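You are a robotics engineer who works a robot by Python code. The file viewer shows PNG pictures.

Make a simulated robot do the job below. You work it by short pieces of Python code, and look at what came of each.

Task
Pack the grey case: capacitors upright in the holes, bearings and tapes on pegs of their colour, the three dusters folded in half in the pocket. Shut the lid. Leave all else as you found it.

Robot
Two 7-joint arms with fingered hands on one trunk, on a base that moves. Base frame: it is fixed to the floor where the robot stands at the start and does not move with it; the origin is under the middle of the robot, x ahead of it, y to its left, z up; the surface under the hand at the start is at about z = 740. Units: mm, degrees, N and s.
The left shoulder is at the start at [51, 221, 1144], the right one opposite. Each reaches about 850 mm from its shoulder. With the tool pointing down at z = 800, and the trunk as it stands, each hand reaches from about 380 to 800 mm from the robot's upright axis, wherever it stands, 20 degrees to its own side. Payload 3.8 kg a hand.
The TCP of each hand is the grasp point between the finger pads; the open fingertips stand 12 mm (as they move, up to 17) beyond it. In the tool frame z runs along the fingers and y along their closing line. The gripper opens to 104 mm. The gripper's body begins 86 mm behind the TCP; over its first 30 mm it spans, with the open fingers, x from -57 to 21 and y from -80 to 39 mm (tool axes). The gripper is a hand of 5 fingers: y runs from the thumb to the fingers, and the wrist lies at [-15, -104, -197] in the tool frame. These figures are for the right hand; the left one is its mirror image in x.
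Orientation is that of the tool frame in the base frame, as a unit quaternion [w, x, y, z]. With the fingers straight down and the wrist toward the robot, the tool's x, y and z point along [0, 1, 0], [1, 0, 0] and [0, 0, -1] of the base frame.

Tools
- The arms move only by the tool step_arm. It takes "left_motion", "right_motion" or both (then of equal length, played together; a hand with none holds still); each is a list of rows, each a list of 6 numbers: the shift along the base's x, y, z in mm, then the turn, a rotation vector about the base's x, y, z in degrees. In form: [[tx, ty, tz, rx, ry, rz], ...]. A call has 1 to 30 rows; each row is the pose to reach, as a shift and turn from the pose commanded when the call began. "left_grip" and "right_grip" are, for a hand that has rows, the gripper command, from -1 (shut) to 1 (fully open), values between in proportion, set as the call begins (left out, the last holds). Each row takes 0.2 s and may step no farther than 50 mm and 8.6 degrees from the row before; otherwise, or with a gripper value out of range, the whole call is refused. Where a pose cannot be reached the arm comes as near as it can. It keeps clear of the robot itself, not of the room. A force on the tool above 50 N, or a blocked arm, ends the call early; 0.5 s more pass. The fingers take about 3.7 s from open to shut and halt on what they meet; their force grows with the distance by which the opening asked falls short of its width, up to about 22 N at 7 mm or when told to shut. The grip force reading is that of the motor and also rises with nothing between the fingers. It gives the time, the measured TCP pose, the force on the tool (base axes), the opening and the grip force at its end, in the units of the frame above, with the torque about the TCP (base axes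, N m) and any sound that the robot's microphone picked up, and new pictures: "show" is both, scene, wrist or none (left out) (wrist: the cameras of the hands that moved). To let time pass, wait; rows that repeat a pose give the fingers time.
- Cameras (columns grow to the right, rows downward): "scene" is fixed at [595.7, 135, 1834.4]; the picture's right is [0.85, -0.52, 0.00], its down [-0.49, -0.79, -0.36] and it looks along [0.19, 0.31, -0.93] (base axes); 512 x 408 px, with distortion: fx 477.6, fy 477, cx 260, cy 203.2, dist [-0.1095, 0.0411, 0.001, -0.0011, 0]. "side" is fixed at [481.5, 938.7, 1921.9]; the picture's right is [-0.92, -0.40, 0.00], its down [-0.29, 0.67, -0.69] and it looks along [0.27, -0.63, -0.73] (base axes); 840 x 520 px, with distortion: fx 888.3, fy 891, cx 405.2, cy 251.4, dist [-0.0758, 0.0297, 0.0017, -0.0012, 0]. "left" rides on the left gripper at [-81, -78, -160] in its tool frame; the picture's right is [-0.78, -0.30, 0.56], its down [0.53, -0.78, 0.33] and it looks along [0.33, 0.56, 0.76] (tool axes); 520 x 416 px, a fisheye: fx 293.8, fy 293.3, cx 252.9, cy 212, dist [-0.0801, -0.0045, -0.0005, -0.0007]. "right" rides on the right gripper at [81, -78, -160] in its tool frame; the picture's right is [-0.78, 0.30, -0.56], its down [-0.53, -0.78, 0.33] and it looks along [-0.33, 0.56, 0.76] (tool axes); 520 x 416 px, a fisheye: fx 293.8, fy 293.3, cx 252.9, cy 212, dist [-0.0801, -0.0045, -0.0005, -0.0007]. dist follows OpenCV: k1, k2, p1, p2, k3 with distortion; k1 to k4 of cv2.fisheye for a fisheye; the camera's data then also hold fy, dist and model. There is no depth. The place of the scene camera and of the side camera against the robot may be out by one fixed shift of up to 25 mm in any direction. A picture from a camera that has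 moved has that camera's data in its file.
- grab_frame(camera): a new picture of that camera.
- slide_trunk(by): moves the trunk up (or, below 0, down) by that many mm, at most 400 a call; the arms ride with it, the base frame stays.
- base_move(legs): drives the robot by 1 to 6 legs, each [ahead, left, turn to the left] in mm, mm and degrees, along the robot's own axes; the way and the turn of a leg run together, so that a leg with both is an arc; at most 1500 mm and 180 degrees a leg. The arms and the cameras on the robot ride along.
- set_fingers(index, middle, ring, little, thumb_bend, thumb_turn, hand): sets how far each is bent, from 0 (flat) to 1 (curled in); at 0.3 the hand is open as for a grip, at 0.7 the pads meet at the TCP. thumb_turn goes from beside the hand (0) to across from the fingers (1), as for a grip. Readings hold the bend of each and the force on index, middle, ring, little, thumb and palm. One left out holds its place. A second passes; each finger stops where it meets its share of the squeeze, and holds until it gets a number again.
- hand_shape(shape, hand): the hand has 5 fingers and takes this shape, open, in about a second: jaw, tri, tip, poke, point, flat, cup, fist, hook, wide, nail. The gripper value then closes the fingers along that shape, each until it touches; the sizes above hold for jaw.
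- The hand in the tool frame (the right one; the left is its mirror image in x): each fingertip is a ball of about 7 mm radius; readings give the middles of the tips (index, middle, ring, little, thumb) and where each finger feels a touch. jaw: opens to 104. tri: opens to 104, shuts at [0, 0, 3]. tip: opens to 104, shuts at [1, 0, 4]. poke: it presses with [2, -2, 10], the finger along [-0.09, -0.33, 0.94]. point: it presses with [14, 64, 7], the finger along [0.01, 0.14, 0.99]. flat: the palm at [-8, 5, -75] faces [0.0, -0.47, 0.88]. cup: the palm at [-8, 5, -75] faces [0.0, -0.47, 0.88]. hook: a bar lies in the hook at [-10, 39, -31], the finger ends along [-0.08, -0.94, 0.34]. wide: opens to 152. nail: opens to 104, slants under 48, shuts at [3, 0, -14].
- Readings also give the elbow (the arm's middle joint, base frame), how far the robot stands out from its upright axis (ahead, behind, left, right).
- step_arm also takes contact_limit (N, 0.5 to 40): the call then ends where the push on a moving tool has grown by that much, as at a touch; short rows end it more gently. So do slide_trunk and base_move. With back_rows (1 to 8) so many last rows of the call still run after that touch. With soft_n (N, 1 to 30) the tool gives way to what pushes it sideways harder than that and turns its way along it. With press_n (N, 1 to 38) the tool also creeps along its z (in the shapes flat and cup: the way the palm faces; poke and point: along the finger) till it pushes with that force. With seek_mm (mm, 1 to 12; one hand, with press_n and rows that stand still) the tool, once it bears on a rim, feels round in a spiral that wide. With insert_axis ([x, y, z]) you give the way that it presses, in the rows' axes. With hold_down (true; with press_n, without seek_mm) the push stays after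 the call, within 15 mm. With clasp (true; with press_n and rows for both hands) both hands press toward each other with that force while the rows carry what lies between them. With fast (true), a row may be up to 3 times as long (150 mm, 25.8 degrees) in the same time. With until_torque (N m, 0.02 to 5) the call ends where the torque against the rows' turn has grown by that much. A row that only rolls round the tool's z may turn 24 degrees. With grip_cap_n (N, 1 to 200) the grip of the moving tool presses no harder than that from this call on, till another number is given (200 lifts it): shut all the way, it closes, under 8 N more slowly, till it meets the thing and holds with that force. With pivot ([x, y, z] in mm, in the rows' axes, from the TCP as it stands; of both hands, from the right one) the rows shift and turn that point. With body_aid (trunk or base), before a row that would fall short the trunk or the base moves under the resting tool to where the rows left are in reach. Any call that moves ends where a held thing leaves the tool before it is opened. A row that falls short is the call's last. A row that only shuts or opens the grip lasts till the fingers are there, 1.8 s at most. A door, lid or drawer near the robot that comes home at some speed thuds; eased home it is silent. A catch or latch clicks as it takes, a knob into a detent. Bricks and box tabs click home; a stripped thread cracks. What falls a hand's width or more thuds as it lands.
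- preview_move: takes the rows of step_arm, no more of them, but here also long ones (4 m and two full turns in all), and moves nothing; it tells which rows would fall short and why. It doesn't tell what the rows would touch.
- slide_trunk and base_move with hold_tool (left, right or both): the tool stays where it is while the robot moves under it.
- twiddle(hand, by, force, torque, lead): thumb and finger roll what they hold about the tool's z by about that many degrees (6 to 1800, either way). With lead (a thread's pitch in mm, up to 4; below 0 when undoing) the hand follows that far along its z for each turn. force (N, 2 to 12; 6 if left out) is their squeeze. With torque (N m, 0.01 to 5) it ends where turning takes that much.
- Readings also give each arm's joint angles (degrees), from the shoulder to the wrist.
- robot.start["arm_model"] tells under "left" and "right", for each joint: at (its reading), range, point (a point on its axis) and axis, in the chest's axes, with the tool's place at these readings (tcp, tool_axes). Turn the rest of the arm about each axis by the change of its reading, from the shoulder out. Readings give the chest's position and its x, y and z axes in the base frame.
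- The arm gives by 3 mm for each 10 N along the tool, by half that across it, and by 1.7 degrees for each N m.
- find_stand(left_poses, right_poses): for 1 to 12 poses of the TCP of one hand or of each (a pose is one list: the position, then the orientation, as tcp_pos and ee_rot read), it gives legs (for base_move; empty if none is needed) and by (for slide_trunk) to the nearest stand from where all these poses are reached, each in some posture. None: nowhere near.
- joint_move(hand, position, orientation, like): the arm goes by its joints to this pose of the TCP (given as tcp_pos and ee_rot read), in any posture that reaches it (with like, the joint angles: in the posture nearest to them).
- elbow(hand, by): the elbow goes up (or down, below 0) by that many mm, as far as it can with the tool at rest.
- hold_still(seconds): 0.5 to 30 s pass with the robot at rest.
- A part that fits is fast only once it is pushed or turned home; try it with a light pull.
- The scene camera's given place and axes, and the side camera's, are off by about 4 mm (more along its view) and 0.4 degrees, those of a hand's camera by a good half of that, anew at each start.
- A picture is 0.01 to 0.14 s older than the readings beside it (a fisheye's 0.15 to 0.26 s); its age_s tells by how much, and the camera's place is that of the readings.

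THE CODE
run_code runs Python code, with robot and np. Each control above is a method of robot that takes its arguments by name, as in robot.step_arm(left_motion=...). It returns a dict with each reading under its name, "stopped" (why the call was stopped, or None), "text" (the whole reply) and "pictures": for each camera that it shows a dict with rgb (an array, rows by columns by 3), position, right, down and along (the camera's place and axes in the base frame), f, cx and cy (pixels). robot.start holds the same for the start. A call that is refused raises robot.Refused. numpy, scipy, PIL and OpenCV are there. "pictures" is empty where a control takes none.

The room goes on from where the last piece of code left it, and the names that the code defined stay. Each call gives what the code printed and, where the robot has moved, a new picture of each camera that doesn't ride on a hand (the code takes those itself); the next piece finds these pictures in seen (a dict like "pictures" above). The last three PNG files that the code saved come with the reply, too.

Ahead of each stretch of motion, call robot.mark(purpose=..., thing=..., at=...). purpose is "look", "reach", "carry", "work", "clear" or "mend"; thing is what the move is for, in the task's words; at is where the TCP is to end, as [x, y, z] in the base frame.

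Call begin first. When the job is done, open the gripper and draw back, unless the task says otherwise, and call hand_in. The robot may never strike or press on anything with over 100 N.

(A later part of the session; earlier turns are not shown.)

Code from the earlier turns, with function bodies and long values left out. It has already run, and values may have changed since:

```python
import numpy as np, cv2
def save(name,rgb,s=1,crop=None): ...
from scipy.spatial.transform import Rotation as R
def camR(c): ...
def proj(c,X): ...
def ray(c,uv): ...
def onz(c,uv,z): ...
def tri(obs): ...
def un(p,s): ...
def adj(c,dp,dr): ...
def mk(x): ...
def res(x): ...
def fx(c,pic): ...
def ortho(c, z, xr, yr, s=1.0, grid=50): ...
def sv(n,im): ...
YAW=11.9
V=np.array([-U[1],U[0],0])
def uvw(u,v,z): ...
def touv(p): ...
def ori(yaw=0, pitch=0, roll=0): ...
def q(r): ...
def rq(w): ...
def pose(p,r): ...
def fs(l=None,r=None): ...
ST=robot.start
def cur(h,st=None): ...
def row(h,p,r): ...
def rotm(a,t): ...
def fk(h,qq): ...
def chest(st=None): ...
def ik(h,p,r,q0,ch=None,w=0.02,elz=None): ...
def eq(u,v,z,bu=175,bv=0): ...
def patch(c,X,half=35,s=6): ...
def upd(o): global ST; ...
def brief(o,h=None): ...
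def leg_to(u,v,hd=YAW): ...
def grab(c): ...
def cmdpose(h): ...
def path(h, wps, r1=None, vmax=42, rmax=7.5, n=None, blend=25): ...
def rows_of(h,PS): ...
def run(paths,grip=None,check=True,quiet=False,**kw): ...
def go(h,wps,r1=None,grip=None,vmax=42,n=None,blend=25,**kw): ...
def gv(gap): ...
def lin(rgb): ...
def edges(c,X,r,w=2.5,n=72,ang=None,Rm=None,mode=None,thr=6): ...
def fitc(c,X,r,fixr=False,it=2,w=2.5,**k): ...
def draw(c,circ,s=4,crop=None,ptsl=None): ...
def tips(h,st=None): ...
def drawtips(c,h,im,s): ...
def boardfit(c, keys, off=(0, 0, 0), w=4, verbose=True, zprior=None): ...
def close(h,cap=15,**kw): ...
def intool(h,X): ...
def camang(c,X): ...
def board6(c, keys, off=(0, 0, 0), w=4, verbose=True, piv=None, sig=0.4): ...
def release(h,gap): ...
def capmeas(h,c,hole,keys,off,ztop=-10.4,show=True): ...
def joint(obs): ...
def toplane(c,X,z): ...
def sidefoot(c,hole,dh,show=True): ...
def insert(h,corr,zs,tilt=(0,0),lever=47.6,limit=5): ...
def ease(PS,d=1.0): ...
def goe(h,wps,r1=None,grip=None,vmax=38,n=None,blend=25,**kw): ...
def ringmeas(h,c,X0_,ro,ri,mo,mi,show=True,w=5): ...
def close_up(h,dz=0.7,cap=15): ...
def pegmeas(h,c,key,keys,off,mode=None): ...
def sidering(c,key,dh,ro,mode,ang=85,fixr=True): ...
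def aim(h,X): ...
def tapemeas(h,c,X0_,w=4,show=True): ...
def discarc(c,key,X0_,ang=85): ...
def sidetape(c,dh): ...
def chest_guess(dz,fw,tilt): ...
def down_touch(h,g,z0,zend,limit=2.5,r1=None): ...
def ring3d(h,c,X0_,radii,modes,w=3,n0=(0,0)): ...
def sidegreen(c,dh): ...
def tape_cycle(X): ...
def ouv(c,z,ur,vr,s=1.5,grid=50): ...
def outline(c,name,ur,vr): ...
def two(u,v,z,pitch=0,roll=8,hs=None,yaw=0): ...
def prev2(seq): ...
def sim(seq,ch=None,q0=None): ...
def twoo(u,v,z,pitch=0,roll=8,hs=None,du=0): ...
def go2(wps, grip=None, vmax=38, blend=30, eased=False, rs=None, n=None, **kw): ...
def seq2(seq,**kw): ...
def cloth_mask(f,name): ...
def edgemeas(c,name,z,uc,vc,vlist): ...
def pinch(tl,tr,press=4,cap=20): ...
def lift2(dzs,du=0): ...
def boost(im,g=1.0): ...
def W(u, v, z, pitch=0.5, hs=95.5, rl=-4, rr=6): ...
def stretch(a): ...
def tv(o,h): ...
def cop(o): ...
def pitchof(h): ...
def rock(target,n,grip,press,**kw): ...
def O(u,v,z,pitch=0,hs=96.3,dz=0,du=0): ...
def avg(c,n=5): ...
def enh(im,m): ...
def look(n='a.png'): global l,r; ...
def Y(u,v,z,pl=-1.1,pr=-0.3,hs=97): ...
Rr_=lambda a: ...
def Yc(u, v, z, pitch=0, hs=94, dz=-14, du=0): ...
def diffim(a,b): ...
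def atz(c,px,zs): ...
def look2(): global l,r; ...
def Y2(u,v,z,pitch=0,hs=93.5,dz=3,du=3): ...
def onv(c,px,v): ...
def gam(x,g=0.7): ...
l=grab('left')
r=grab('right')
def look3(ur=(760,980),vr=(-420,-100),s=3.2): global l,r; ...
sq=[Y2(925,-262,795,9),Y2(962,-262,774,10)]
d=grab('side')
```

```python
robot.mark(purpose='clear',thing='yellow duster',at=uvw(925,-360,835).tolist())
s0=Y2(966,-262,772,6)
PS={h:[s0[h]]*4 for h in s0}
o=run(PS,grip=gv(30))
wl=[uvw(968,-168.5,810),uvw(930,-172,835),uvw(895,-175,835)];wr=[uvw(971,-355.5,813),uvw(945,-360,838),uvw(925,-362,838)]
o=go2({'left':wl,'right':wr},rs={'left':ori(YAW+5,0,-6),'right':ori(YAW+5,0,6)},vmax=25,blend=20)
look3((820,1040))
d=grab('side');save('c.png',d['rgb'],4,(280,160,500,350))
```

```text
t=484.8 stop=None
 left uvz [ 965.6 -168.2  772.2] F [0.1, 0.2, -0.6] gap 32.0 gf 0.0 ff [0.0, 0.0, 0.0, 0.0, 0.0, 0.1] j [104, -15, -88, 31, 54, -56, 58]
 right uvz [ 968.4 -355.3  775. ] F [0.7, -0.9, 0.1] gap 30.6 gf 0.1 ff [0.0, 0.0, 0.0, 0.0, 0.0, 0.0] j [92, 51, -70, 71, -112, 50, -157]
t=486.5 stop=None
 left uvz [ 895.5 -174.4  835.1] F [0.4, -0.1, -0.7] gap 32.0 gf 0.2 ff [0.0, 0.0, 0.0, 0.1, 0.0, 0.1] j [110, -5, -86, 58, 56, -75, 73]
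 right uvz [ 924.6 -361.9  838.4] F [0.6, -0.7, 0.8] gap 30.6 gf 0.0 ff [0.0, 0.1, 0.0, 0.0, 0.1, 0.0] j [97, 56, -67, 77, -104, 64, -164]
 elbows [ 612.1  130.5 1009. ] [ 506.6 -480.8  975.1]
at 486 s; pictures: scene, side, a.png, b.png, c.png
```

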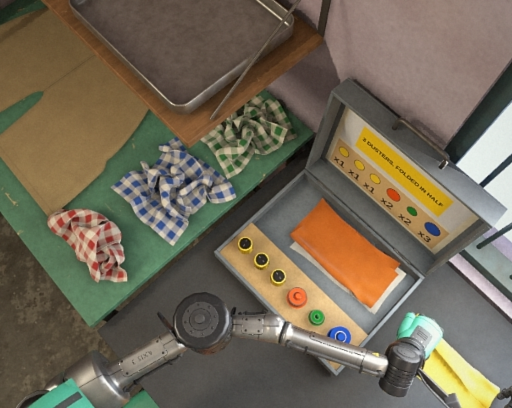

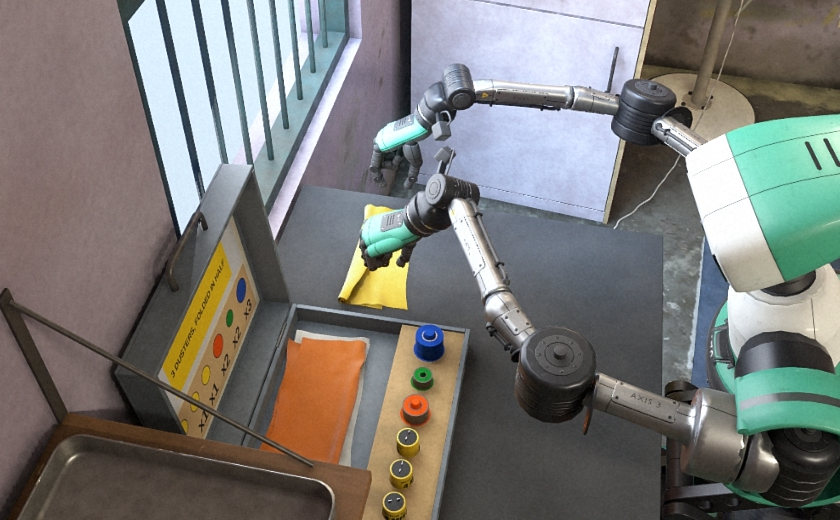

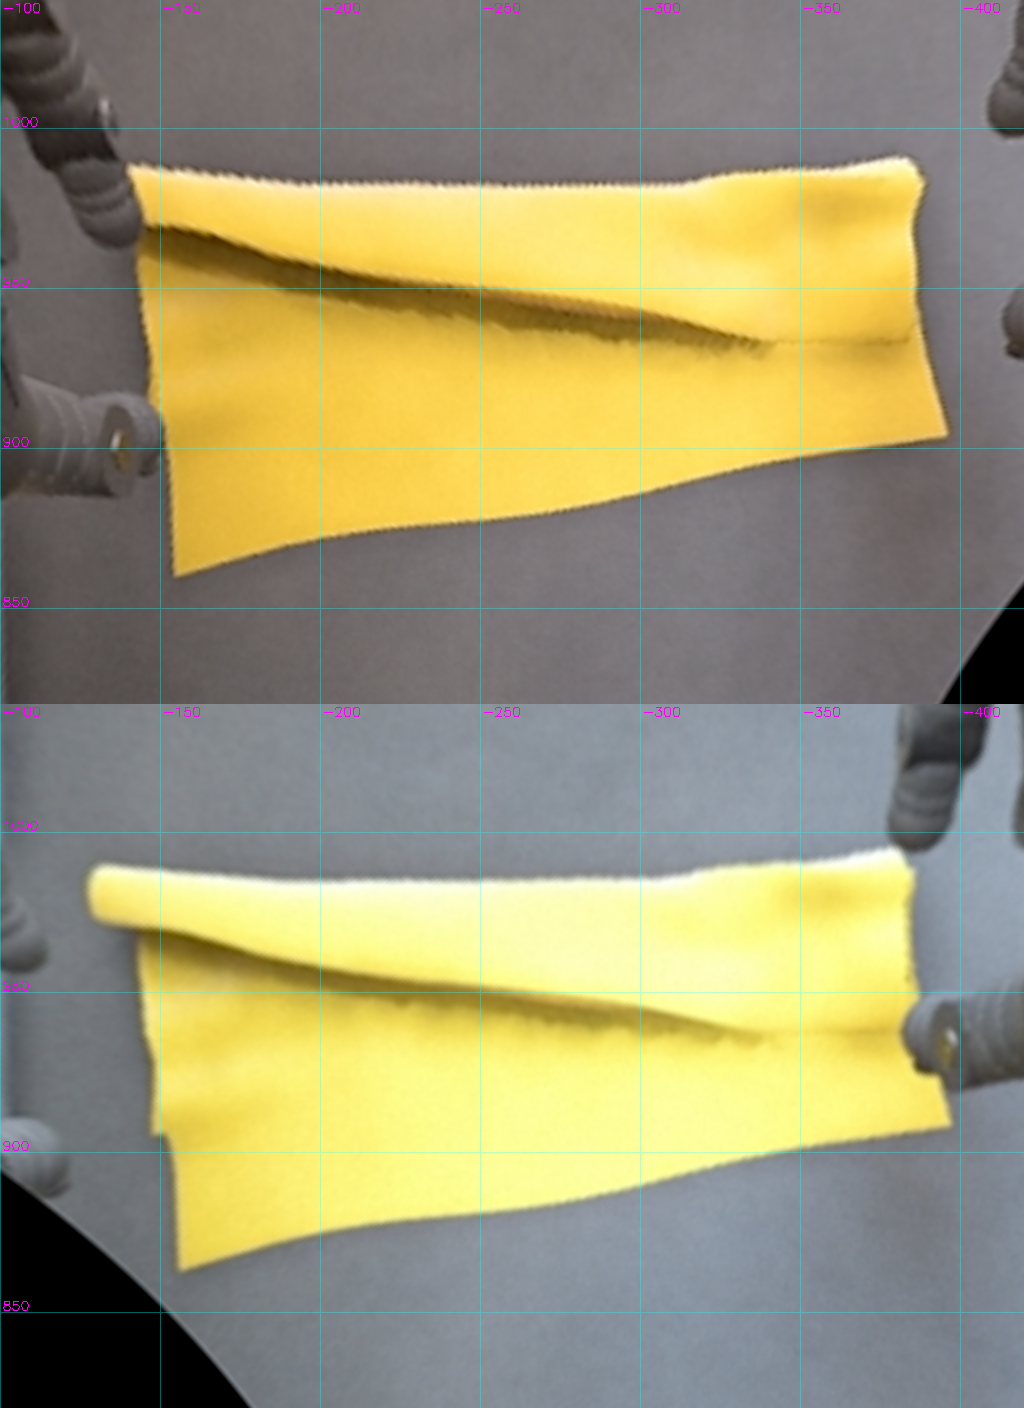

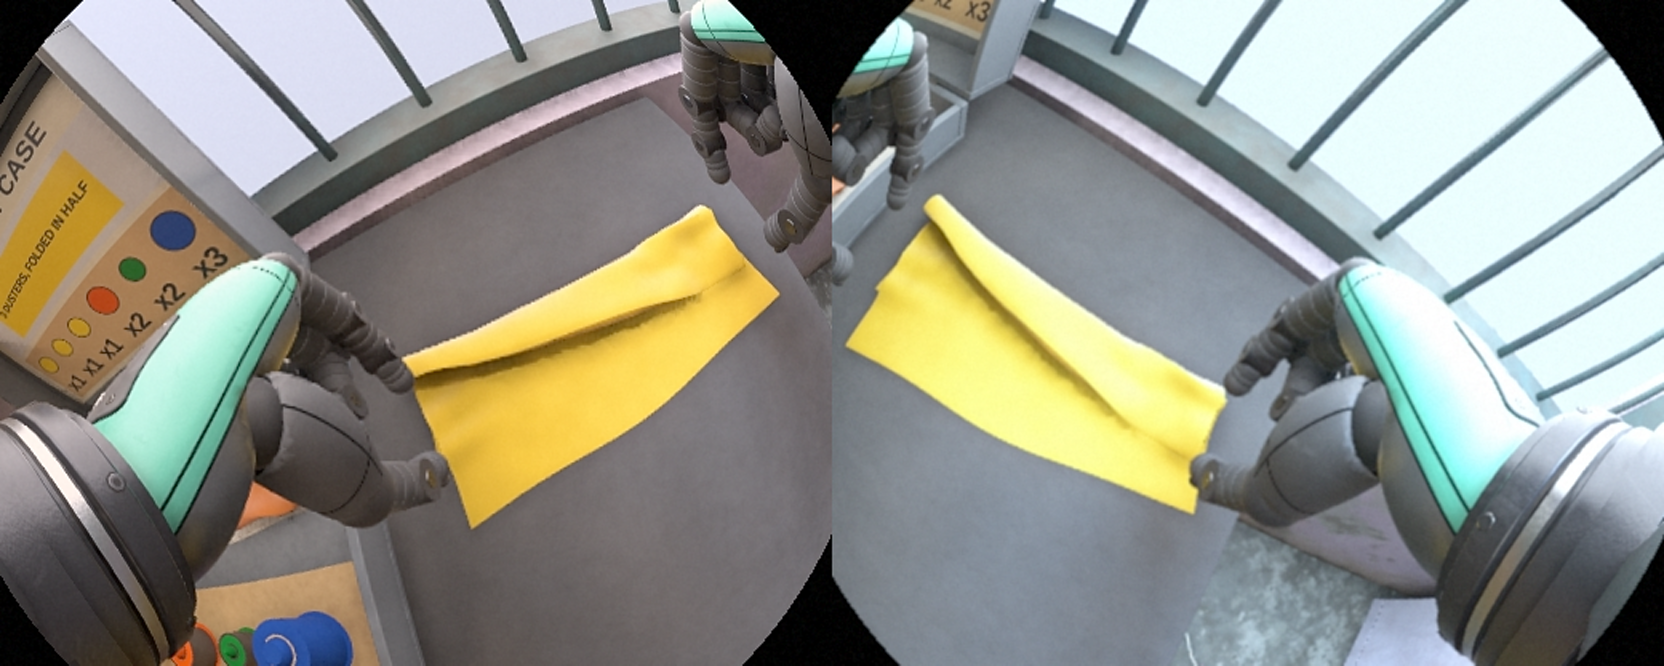

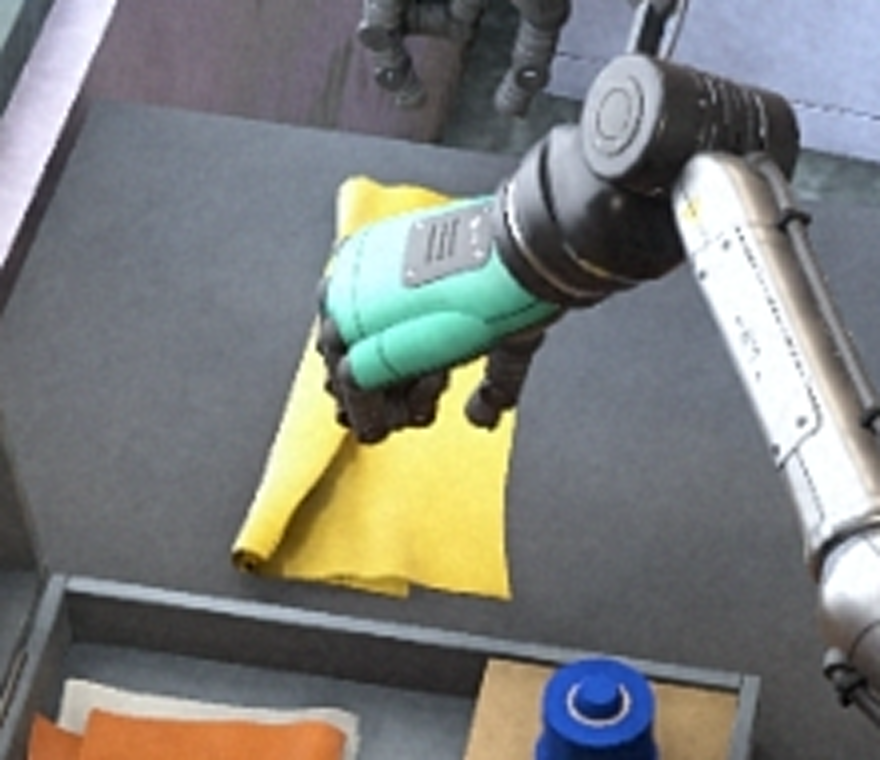

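```python
L=avg('left',6);Rr=avg('right',6);d=avg('side',6)
def enh(x):
    x=np.clip(x,0,255);g=x[...,1]*0.5+x[...,0]*0.3+x[...,2]*0.2
    return g
def st(x,lo,hi): return (np.clip((x-lo)/(hi-lo),0,1)*255).astype(np.uint8)
a=cv2.resize(L['rgb'][110:215,400:505],None,fx=7,fy=7,interpolation=cv2.INTER_CUBIC)
b=cv2.resize(Rr['rgb'][225:330,160:265],None,fx=7,fy=7,interpolation=cv2.INTER_CUBIC)
sv('a.png',np.hstack([st(a,60,255),st(b,100,255)]))
save('b.png',st(d['rgb'],20,240),12,(325,270,420,320))
print([ (j['range']) for j in robot.start['arm_model']['right']['joints']] if 'joints' in robot.start['arm_model']['right'] else robot.start['arm_model']['right'])
```

```text
{'at': [91.86, 28.73, -64.16, 98.04, -126.89, 95.44, -121.43], 'range': [[-66.0, 170.0], [-23.0, 147.0], [-147.0, 147.0], [2.0, 144.0], [-164.0, 164.0], [-115.0, 115.0], [-172.0, 172.0]], 'point': [[39.7, -152.2, 0.2], [39.7, -221.2, 0.2], [116.5, -263.3, 2.7], [308.0, -338.2, 21.9], [366.0, -260.0, 70.9], [431.0, -70.7, 169.4], [470.3, -70.4, 131.0]], 'axis': [[0.0, -1.0, -0.0001], [0.0327, 0.0001, -0.9995], [0.8765, -0.4806, 0.0287], [-0.2389, -0.3824, 0.8926], [0.2914, 0.8486, 0.4415], [-0.5974, 0.5219, -0.6089], [0.7162, 0.0056, -0.6979]], 'slides': [False, False, False, False, False, False, False], 'tcp': [564.1, -54.4, -9.6], 'tool_axes': [[-0.0037, 1.0, 0.0042], [0.9884, 0.003, 0.152], [0.1519, 0.0047, -0.9884]]}
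at 486 s; pictures: a.png, b.png
```

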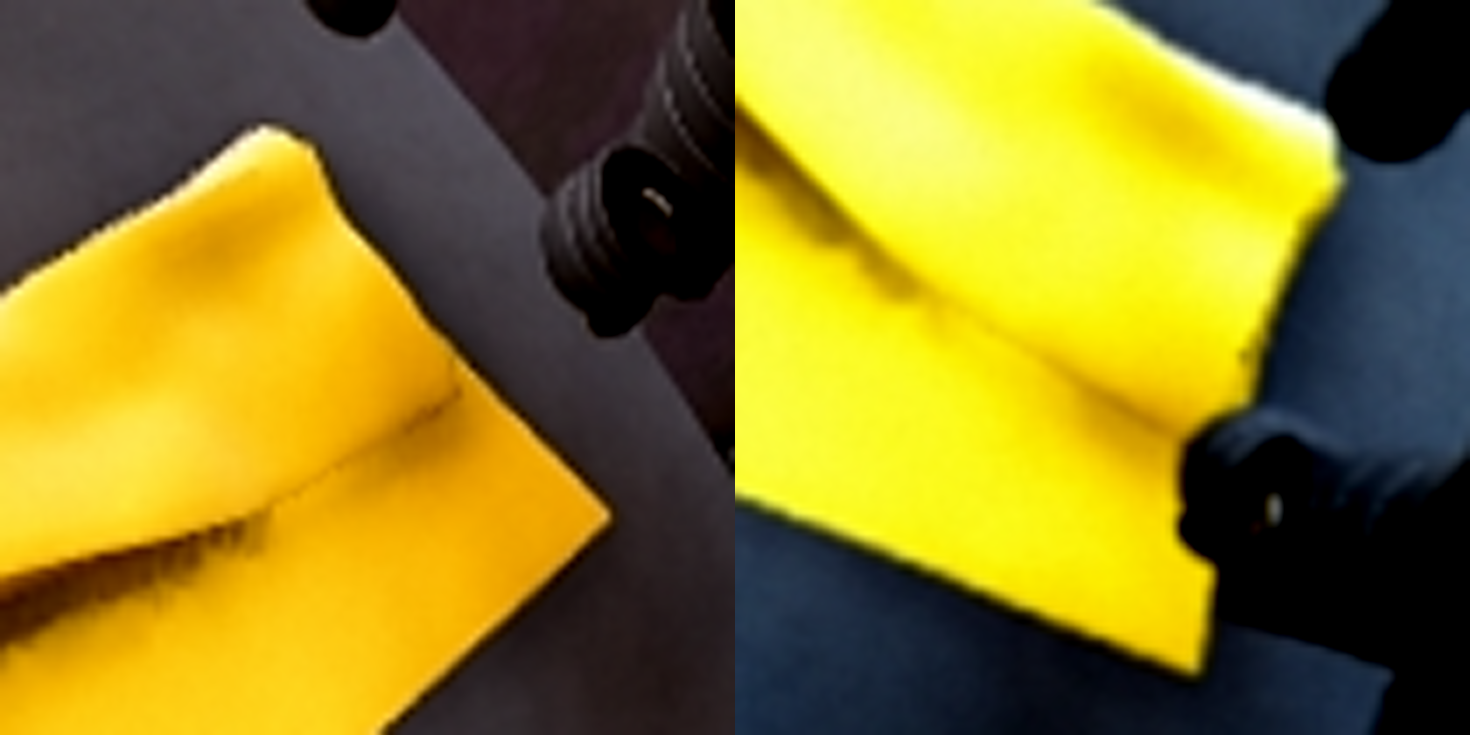

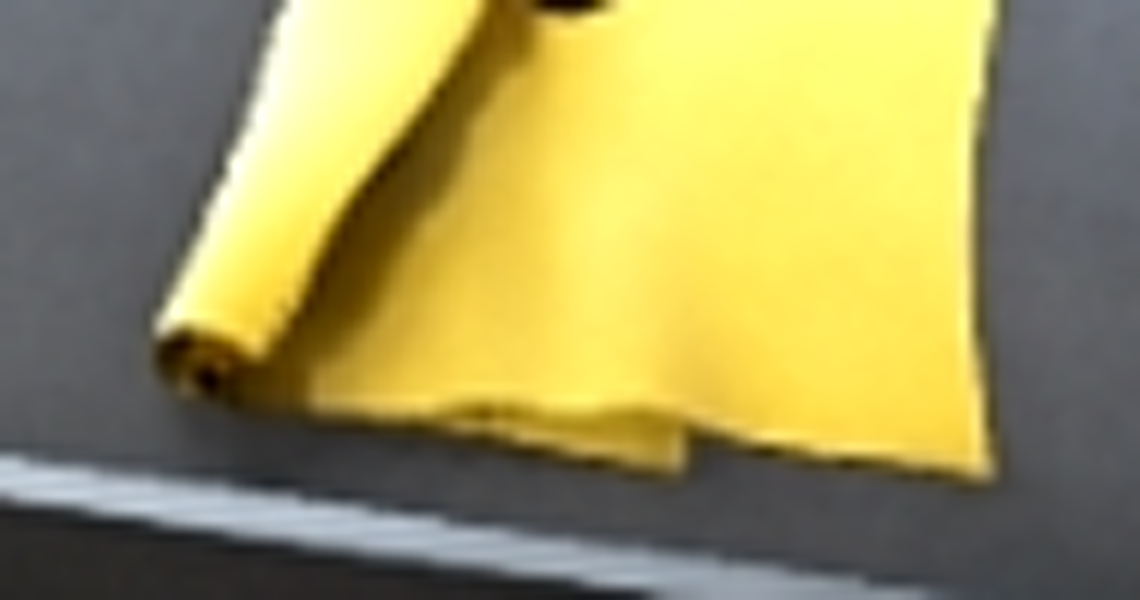

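```python
for h in('left','right'): print(ST[h+'_fingertips'][0],ST[h+'_fingertips'][4],ST[h+'_finger_gap'])
TH={h:np.array(ST[h+'_fingertips'][4])+np.array([0,(ST[h+'_finger_gap']-24)/2,0]) for h in('left','right')}
ROLL={'left':-6,'right':6};ZT={'left':746.5,'right':751.0}
def TP(h,u,v,dz,pitch,yaw=0):
    rr=ori(YAW+yaw,pitch,ROLL[h]);return (uvw(u,v,ZT[h]+dz)-rr.apply(TH[h]),rr)
sq=[{'left':TP('left',875,-181,dz,22),'right':TP('right',911,-369,dz,22)} for dz in(30,7)]
sq2=[{'left':TP('left',838,-180,0,pt),'right':TP('right',840,-371,0,pt)} for pt in(22,0)]
prev2(sq+sq2);sim(sq+sq2)
robot.mark(purpose='mend',thing='yellow duster',at=sq[-1]['right'][0].tolist())
o=seq2(sq,vmax=20,blend=15,grip=gv(24))
look3((820,1040))
for h in('left','right'): print(np.round([touv(x) for x in tips(h)],1)[[0,4]])
```

```text
[0.1, 22.7, 3.8] [0.0, -23.3, 3.1] 32.0
[-0.1, 22.1, 3.9] [0.5, -22.9, 3.3] 30.6
['every row is in reach']
left [ 891.7 -180.7  786.6] [104   1 -97  77  27 -69  94] 0.0 elbow [615.4 162.6 976. ]
left [ 891.7 -180.7  763.6] [102   1 -99  75  25 -68  95] 0.0 elbow [613.9 160.  965.1]
left [ 854.7 -179.7  756.6] [ 102    3 -100   84   23  -73   99] 0.0 elbow [614.4 171.  962.2]
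left [ 857.3 -179.7  749.6] [100  -1 -89  69  47 -72  78] 0.0 elbow [612.4 153.3 959.3]
right [ 928.  -369.8  791.3] [  79   67  -65   94 -130   34 -139] 0.0 elbow [ 447.8 -514.4  945.5]
right [ 928.  -369.8  768.3] [  77   66  -65   93 -133   32 -137] 0.0 elbow [ 448.2 -512.5  938.4]
right [ 857.  -371.8  761.3] [  71   80  -65  109 -143   30 -123] 0.0 elbow [ 391.1 -537.8  963.5]
right [ 859.6 -371.8  754.2] [  80   68  -63   95 -112   55 -150] 0.0 elbow [ 444.6 -516.8  949.9]
t=487.8 stop=None
 left uvz [ 891.6 -180.5  763.4] F [0.0, 1.7, 0.1] gap 24.2 gf 0.1 ff [0.0, 0.0, 0.0, 0.1, 0.2, 0.0] j [104, 0, -101, 76, 27, -67, 97]
 right uvz [ 927.8 -369.3  768.7] F [1.3, -0.8, 0.1] gap 22.1 gf 0.1 ff [0.1, 0.1, 0.0, 0.1, 0.0, 0.0] j [80, 67, -68, 93, -133, 31, -136]
 elbows [615.3 159.8 973.1] [ 448.8 -513.6  943.2]
[[ 910.6 -181.3  766.9]
 [ 874.8 -180.5  753.3]]
[[ 947.2 -368.5  771.6]
 [ 911.4 -369.9  758.3]]
at 488 s; pictures: scene, side, a.png, b.png
```

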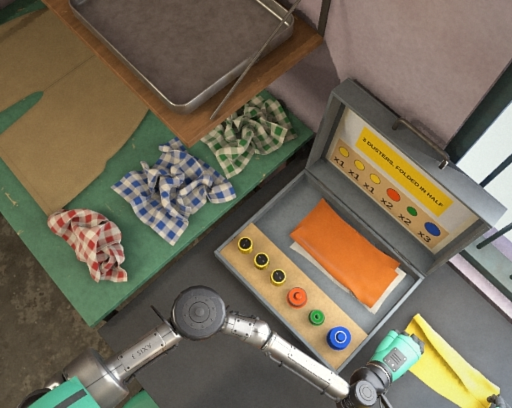

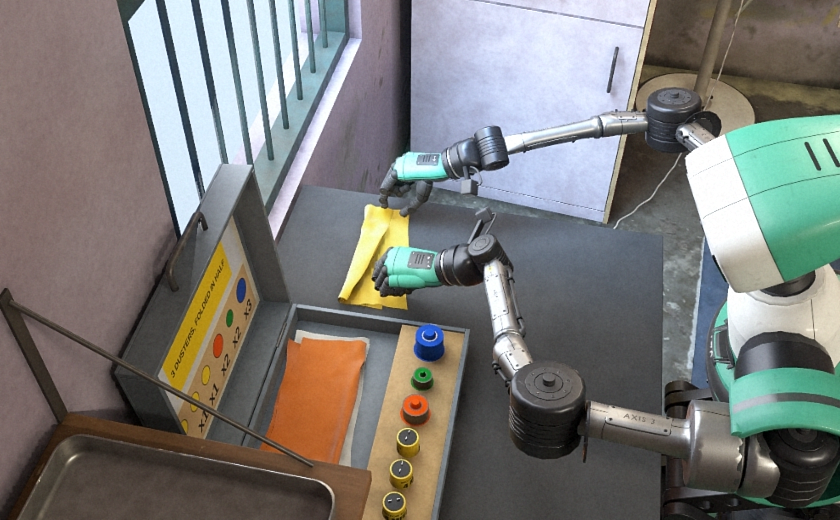

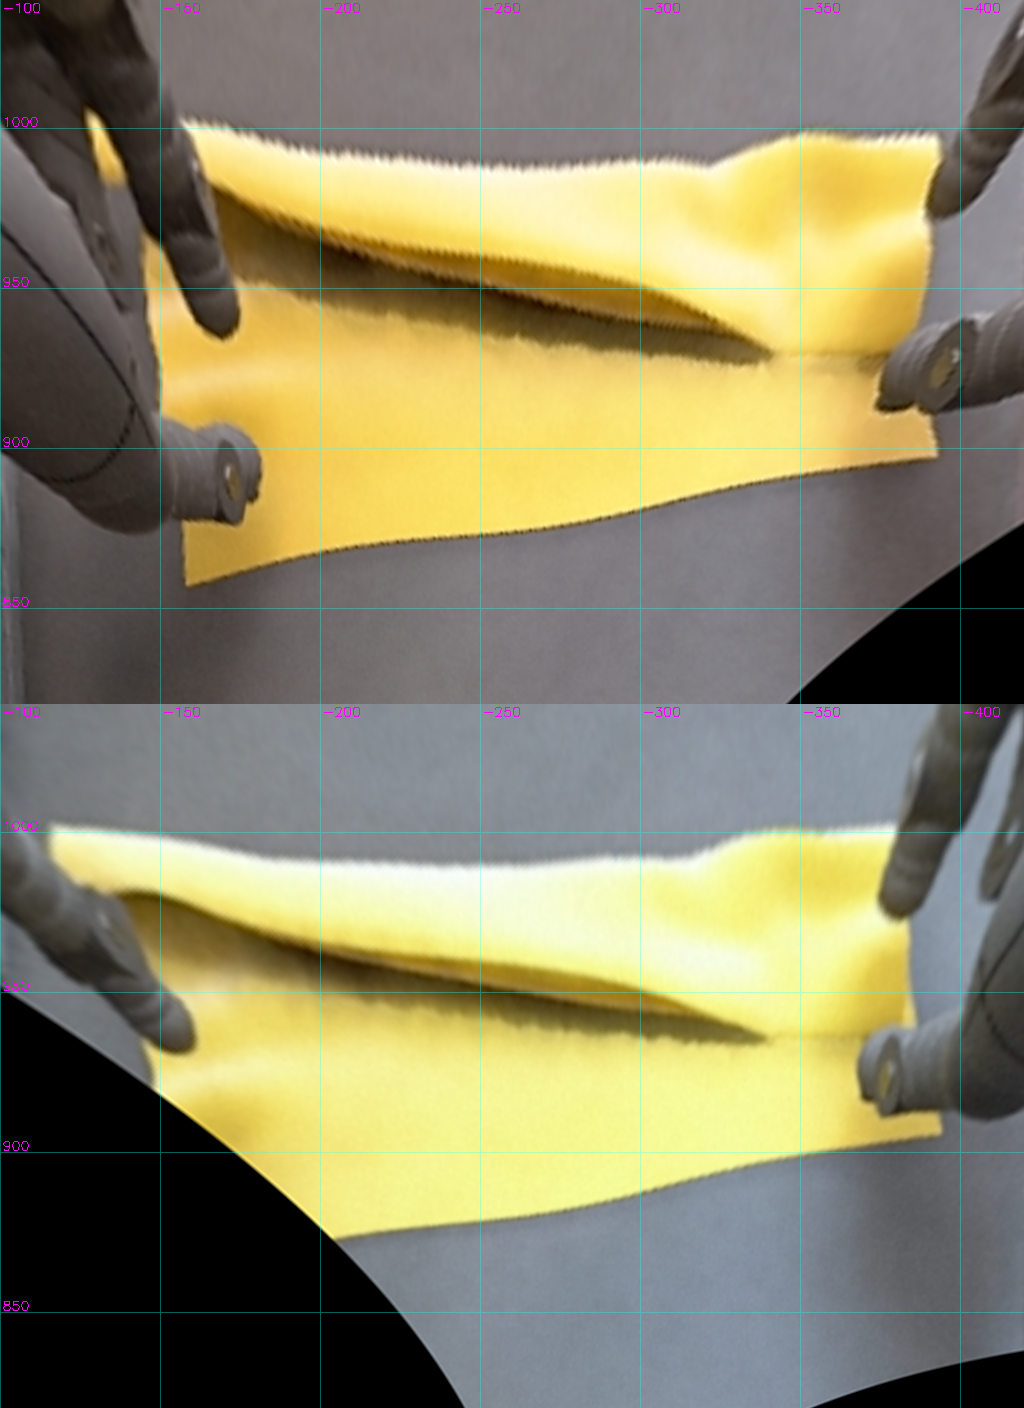

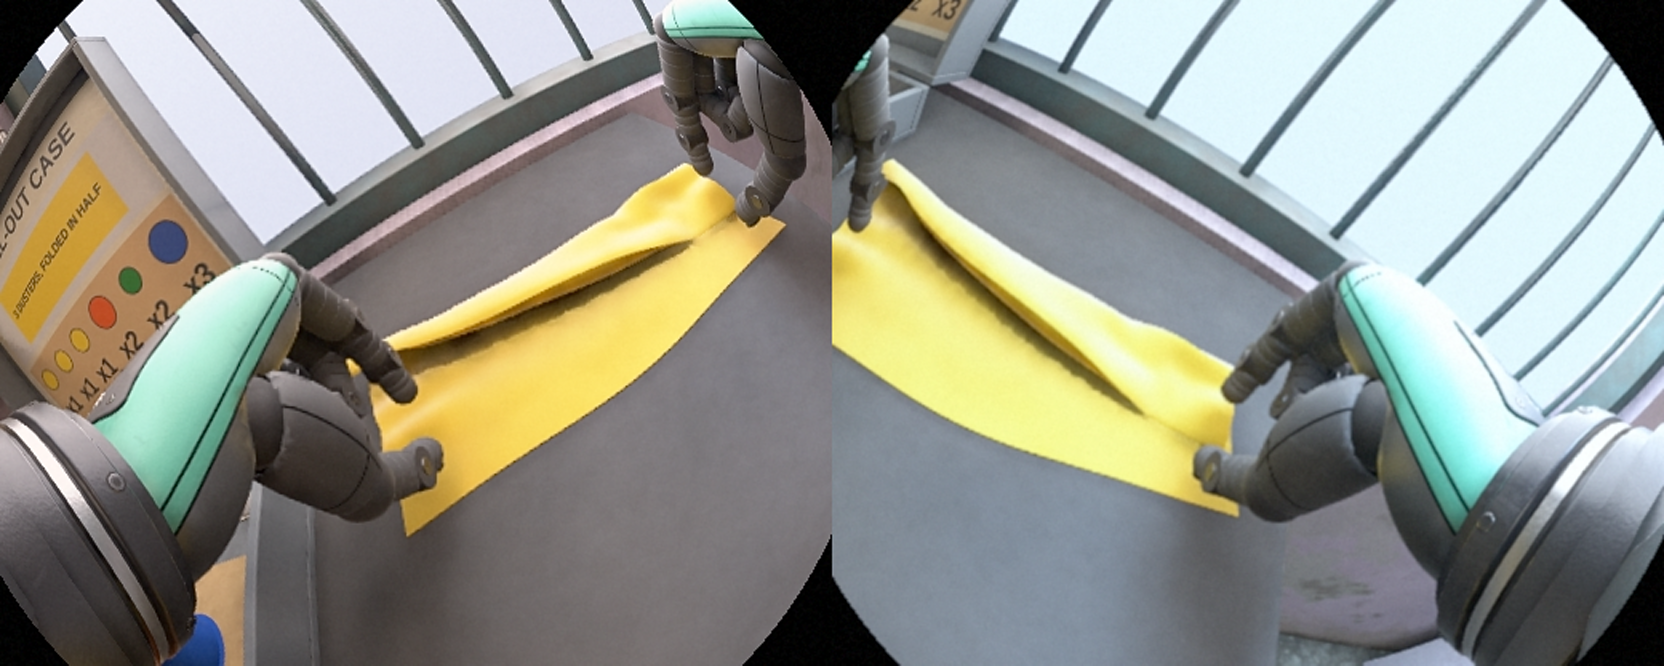

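```python
robot.mark(purpose='mend',thing='yellow duster',at=TP('right',850,-371,0,22)[0].tolist())
s1={'left':TP('left',872,-181,1.5,22),'right':TP('right',909,-369,1.5,22)}
o=run({h:[s1[h]]*4 for h in s1},press_n=3,check=False)
PS={}
for h,du,dv in(('left',-30,0),('right',-66,-3)):
    p,rr=cur(h);PS[h]=[(p+uvw(du*f,dv*f,0),rr) for f in np.linspace(0.1,1,10)]
o=run(PS,press_n=2.5,check=False)
look3((800,1020))
for h in('left','right'): print(np.round([touv(x) for x in tips(h)],1)[[0,4]])
```

```text
t=489.1 stop=None
 left uvz [ 889.1 -180.8  756.8] F [-0.9, 1.5, 3.7] gap 23.2 gf 0.0 ff [0.1, 0.0, 0.0, 0.1, 0.0, 0.1] j [104, 0, -101, 75, 26, -67, 97]
 right uvz [ 925.7 -369.5  761.3] F [0.9, -0.9, 2.3] gap 24.2 gf 0.0 ff [0.1, 0.0, 0.0, 0.0, 0.0, 0.0] j [79, 67, -68, 93, -134, 31, -136]
t=491.6 stop=None
 left uvz [ 862.4 -180.1  755.4] F [5.1, 2.2, 8.3] gap 25.3 gf 0.0 ff [0.0, 0.0, 0.0, 0.1, 0.1, 0.0] j [103, 2, -101, 82, 24, -72, 100]
 right uvz [ 865.6 -370.1  759.3] F [7.3, 1.2, 10.7] gap 23.0 gf 0.0 ff [0.0, 0.1, 0.1, 0.0, 0.0, 0.0] j [72, 78, -66, 107, -143, 30, -123]
[[ 881.4 -180.8  758.9]
 [ 847.4 -180.2  746.7]]
[[ 885.  -369.2  762.4]
 [ 852.2 -369.9  751.2]]
at 492 s; pictures: scene, side, a.png, b.png
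```

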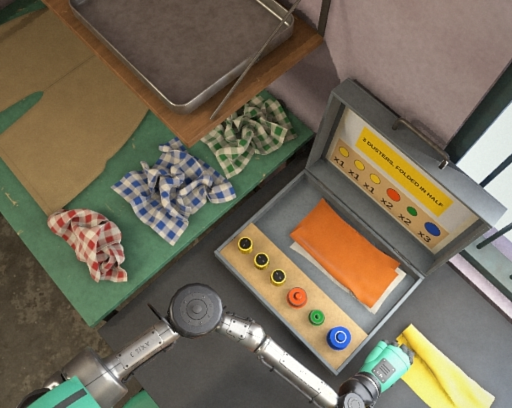

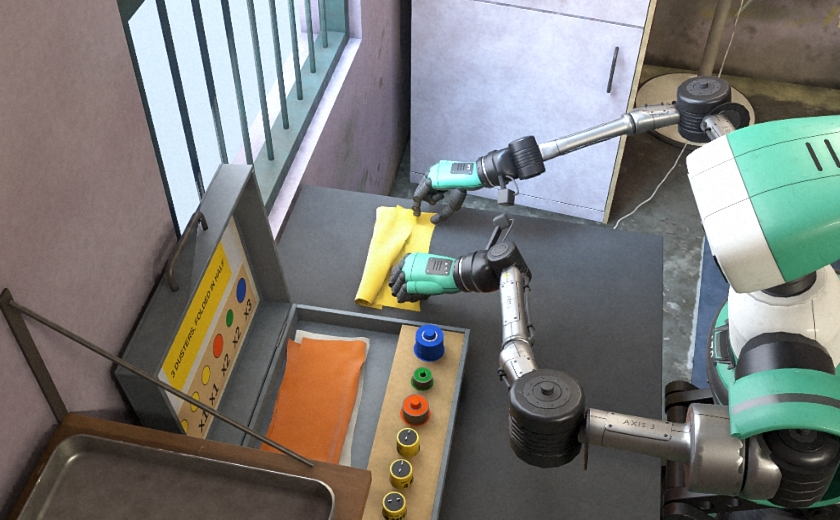

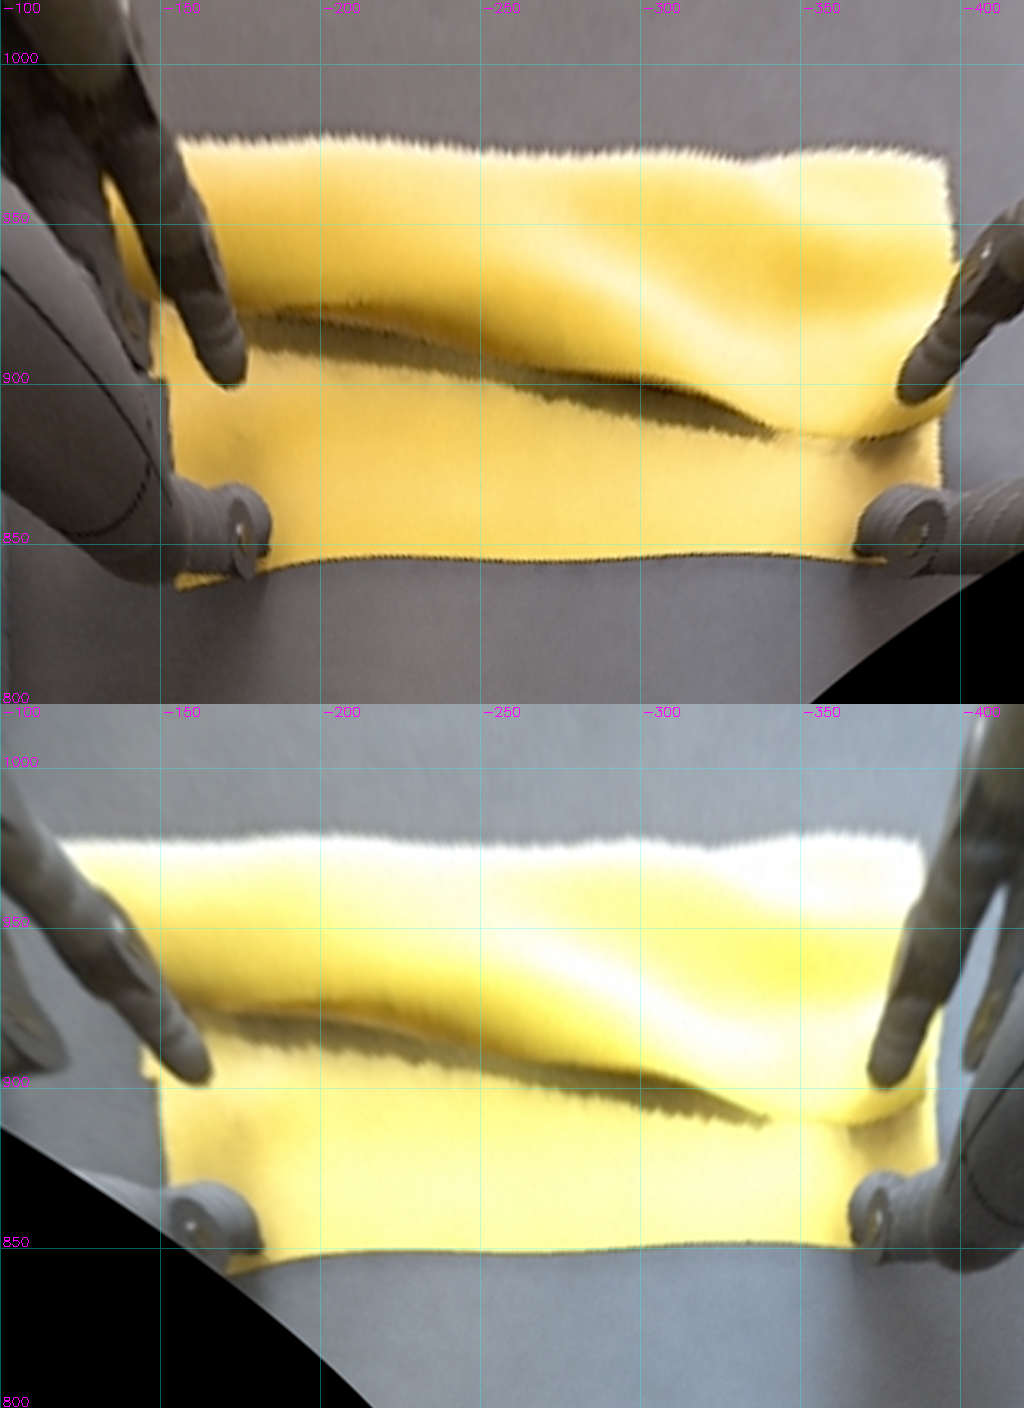

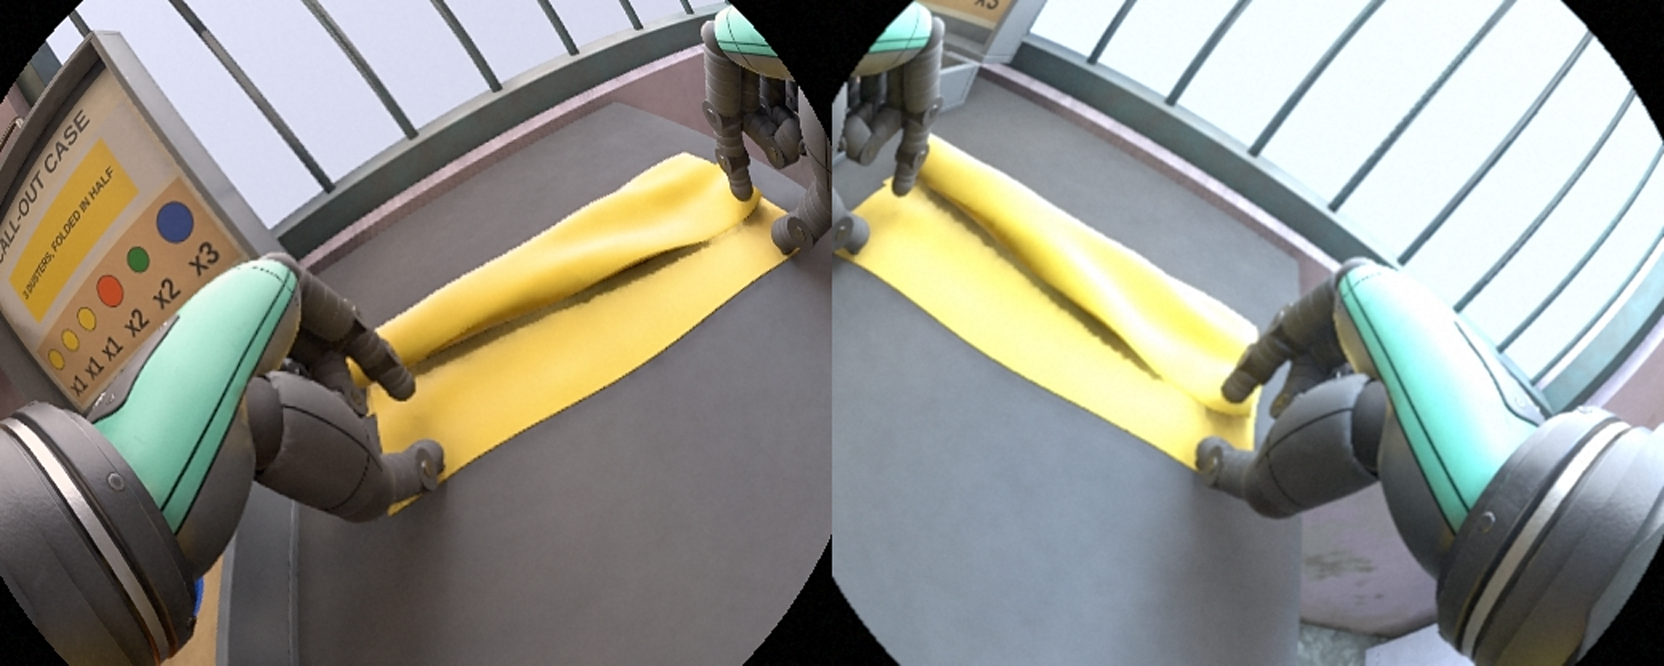

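```python
robot.mark(purpose='mend',thing='yellow duster',at=uvw(910,-370,756).tolist())
def about_thumb(h,pitch,du=0,dz=0,dgap=0):
    p,rr=cur(h);th=np.array(ST[h+'_fingertips'][4]);t=p+rr.apply(th)
    r2=R.from_rotvec(-V*np.radians(pitch-pitchof(h)))*rr
    return (t+uvw(du,0,dz)-r2.apply(th-np.array([0,dgap/2,0])),r2)
print([round(pitchof(h),1) for h in('left','right')])
PS={h:[about_thumb(h,pitchof(h)+(6-pitchof(h))*f,du=5*f,dz=1.0*f) for f in(0.3,0.6,0.9,1,1)] for h in('left','right')}
o=run(PS,press_n=4,check=False)
for h in('left','right'): print(round(pitchof(h),1),np.round([touv(x) for x in tips(h)],1)[[0,4]].tolist())
look3((800,1020))
```

```text
[np.float64(22.3), np.float64(22.4)]
t=493.1 stop=None
 left uvz [ 866.9 -180.6  753.2] F [0.5, -0.1, 1.2] gap 28.8 gf 0.1 ff [0.1, 0.0, 0.1, 0.0, 0.0, 0.0] j [103, 0, -93, 72, 44, -69, 84]
 right uvz [ 869.  -372.5  755.9] F [0.6, -0.8, 0.5] gap 21.9 gf 0.1 ff [0.0, 0.1, 0.2, 0.0, 0.0, 0.1] j [81, 70, -67, 97, -116, 48, -147]
6.0 [[886.1, -181.4, 751.2], [840.3, -180.7, 747.3]]
5.6 [[872.1, -371.1, 757.2], [859.5, -371.6, 755.1]]
at 493 s; pictures: scene, side, a.png, b.png
```

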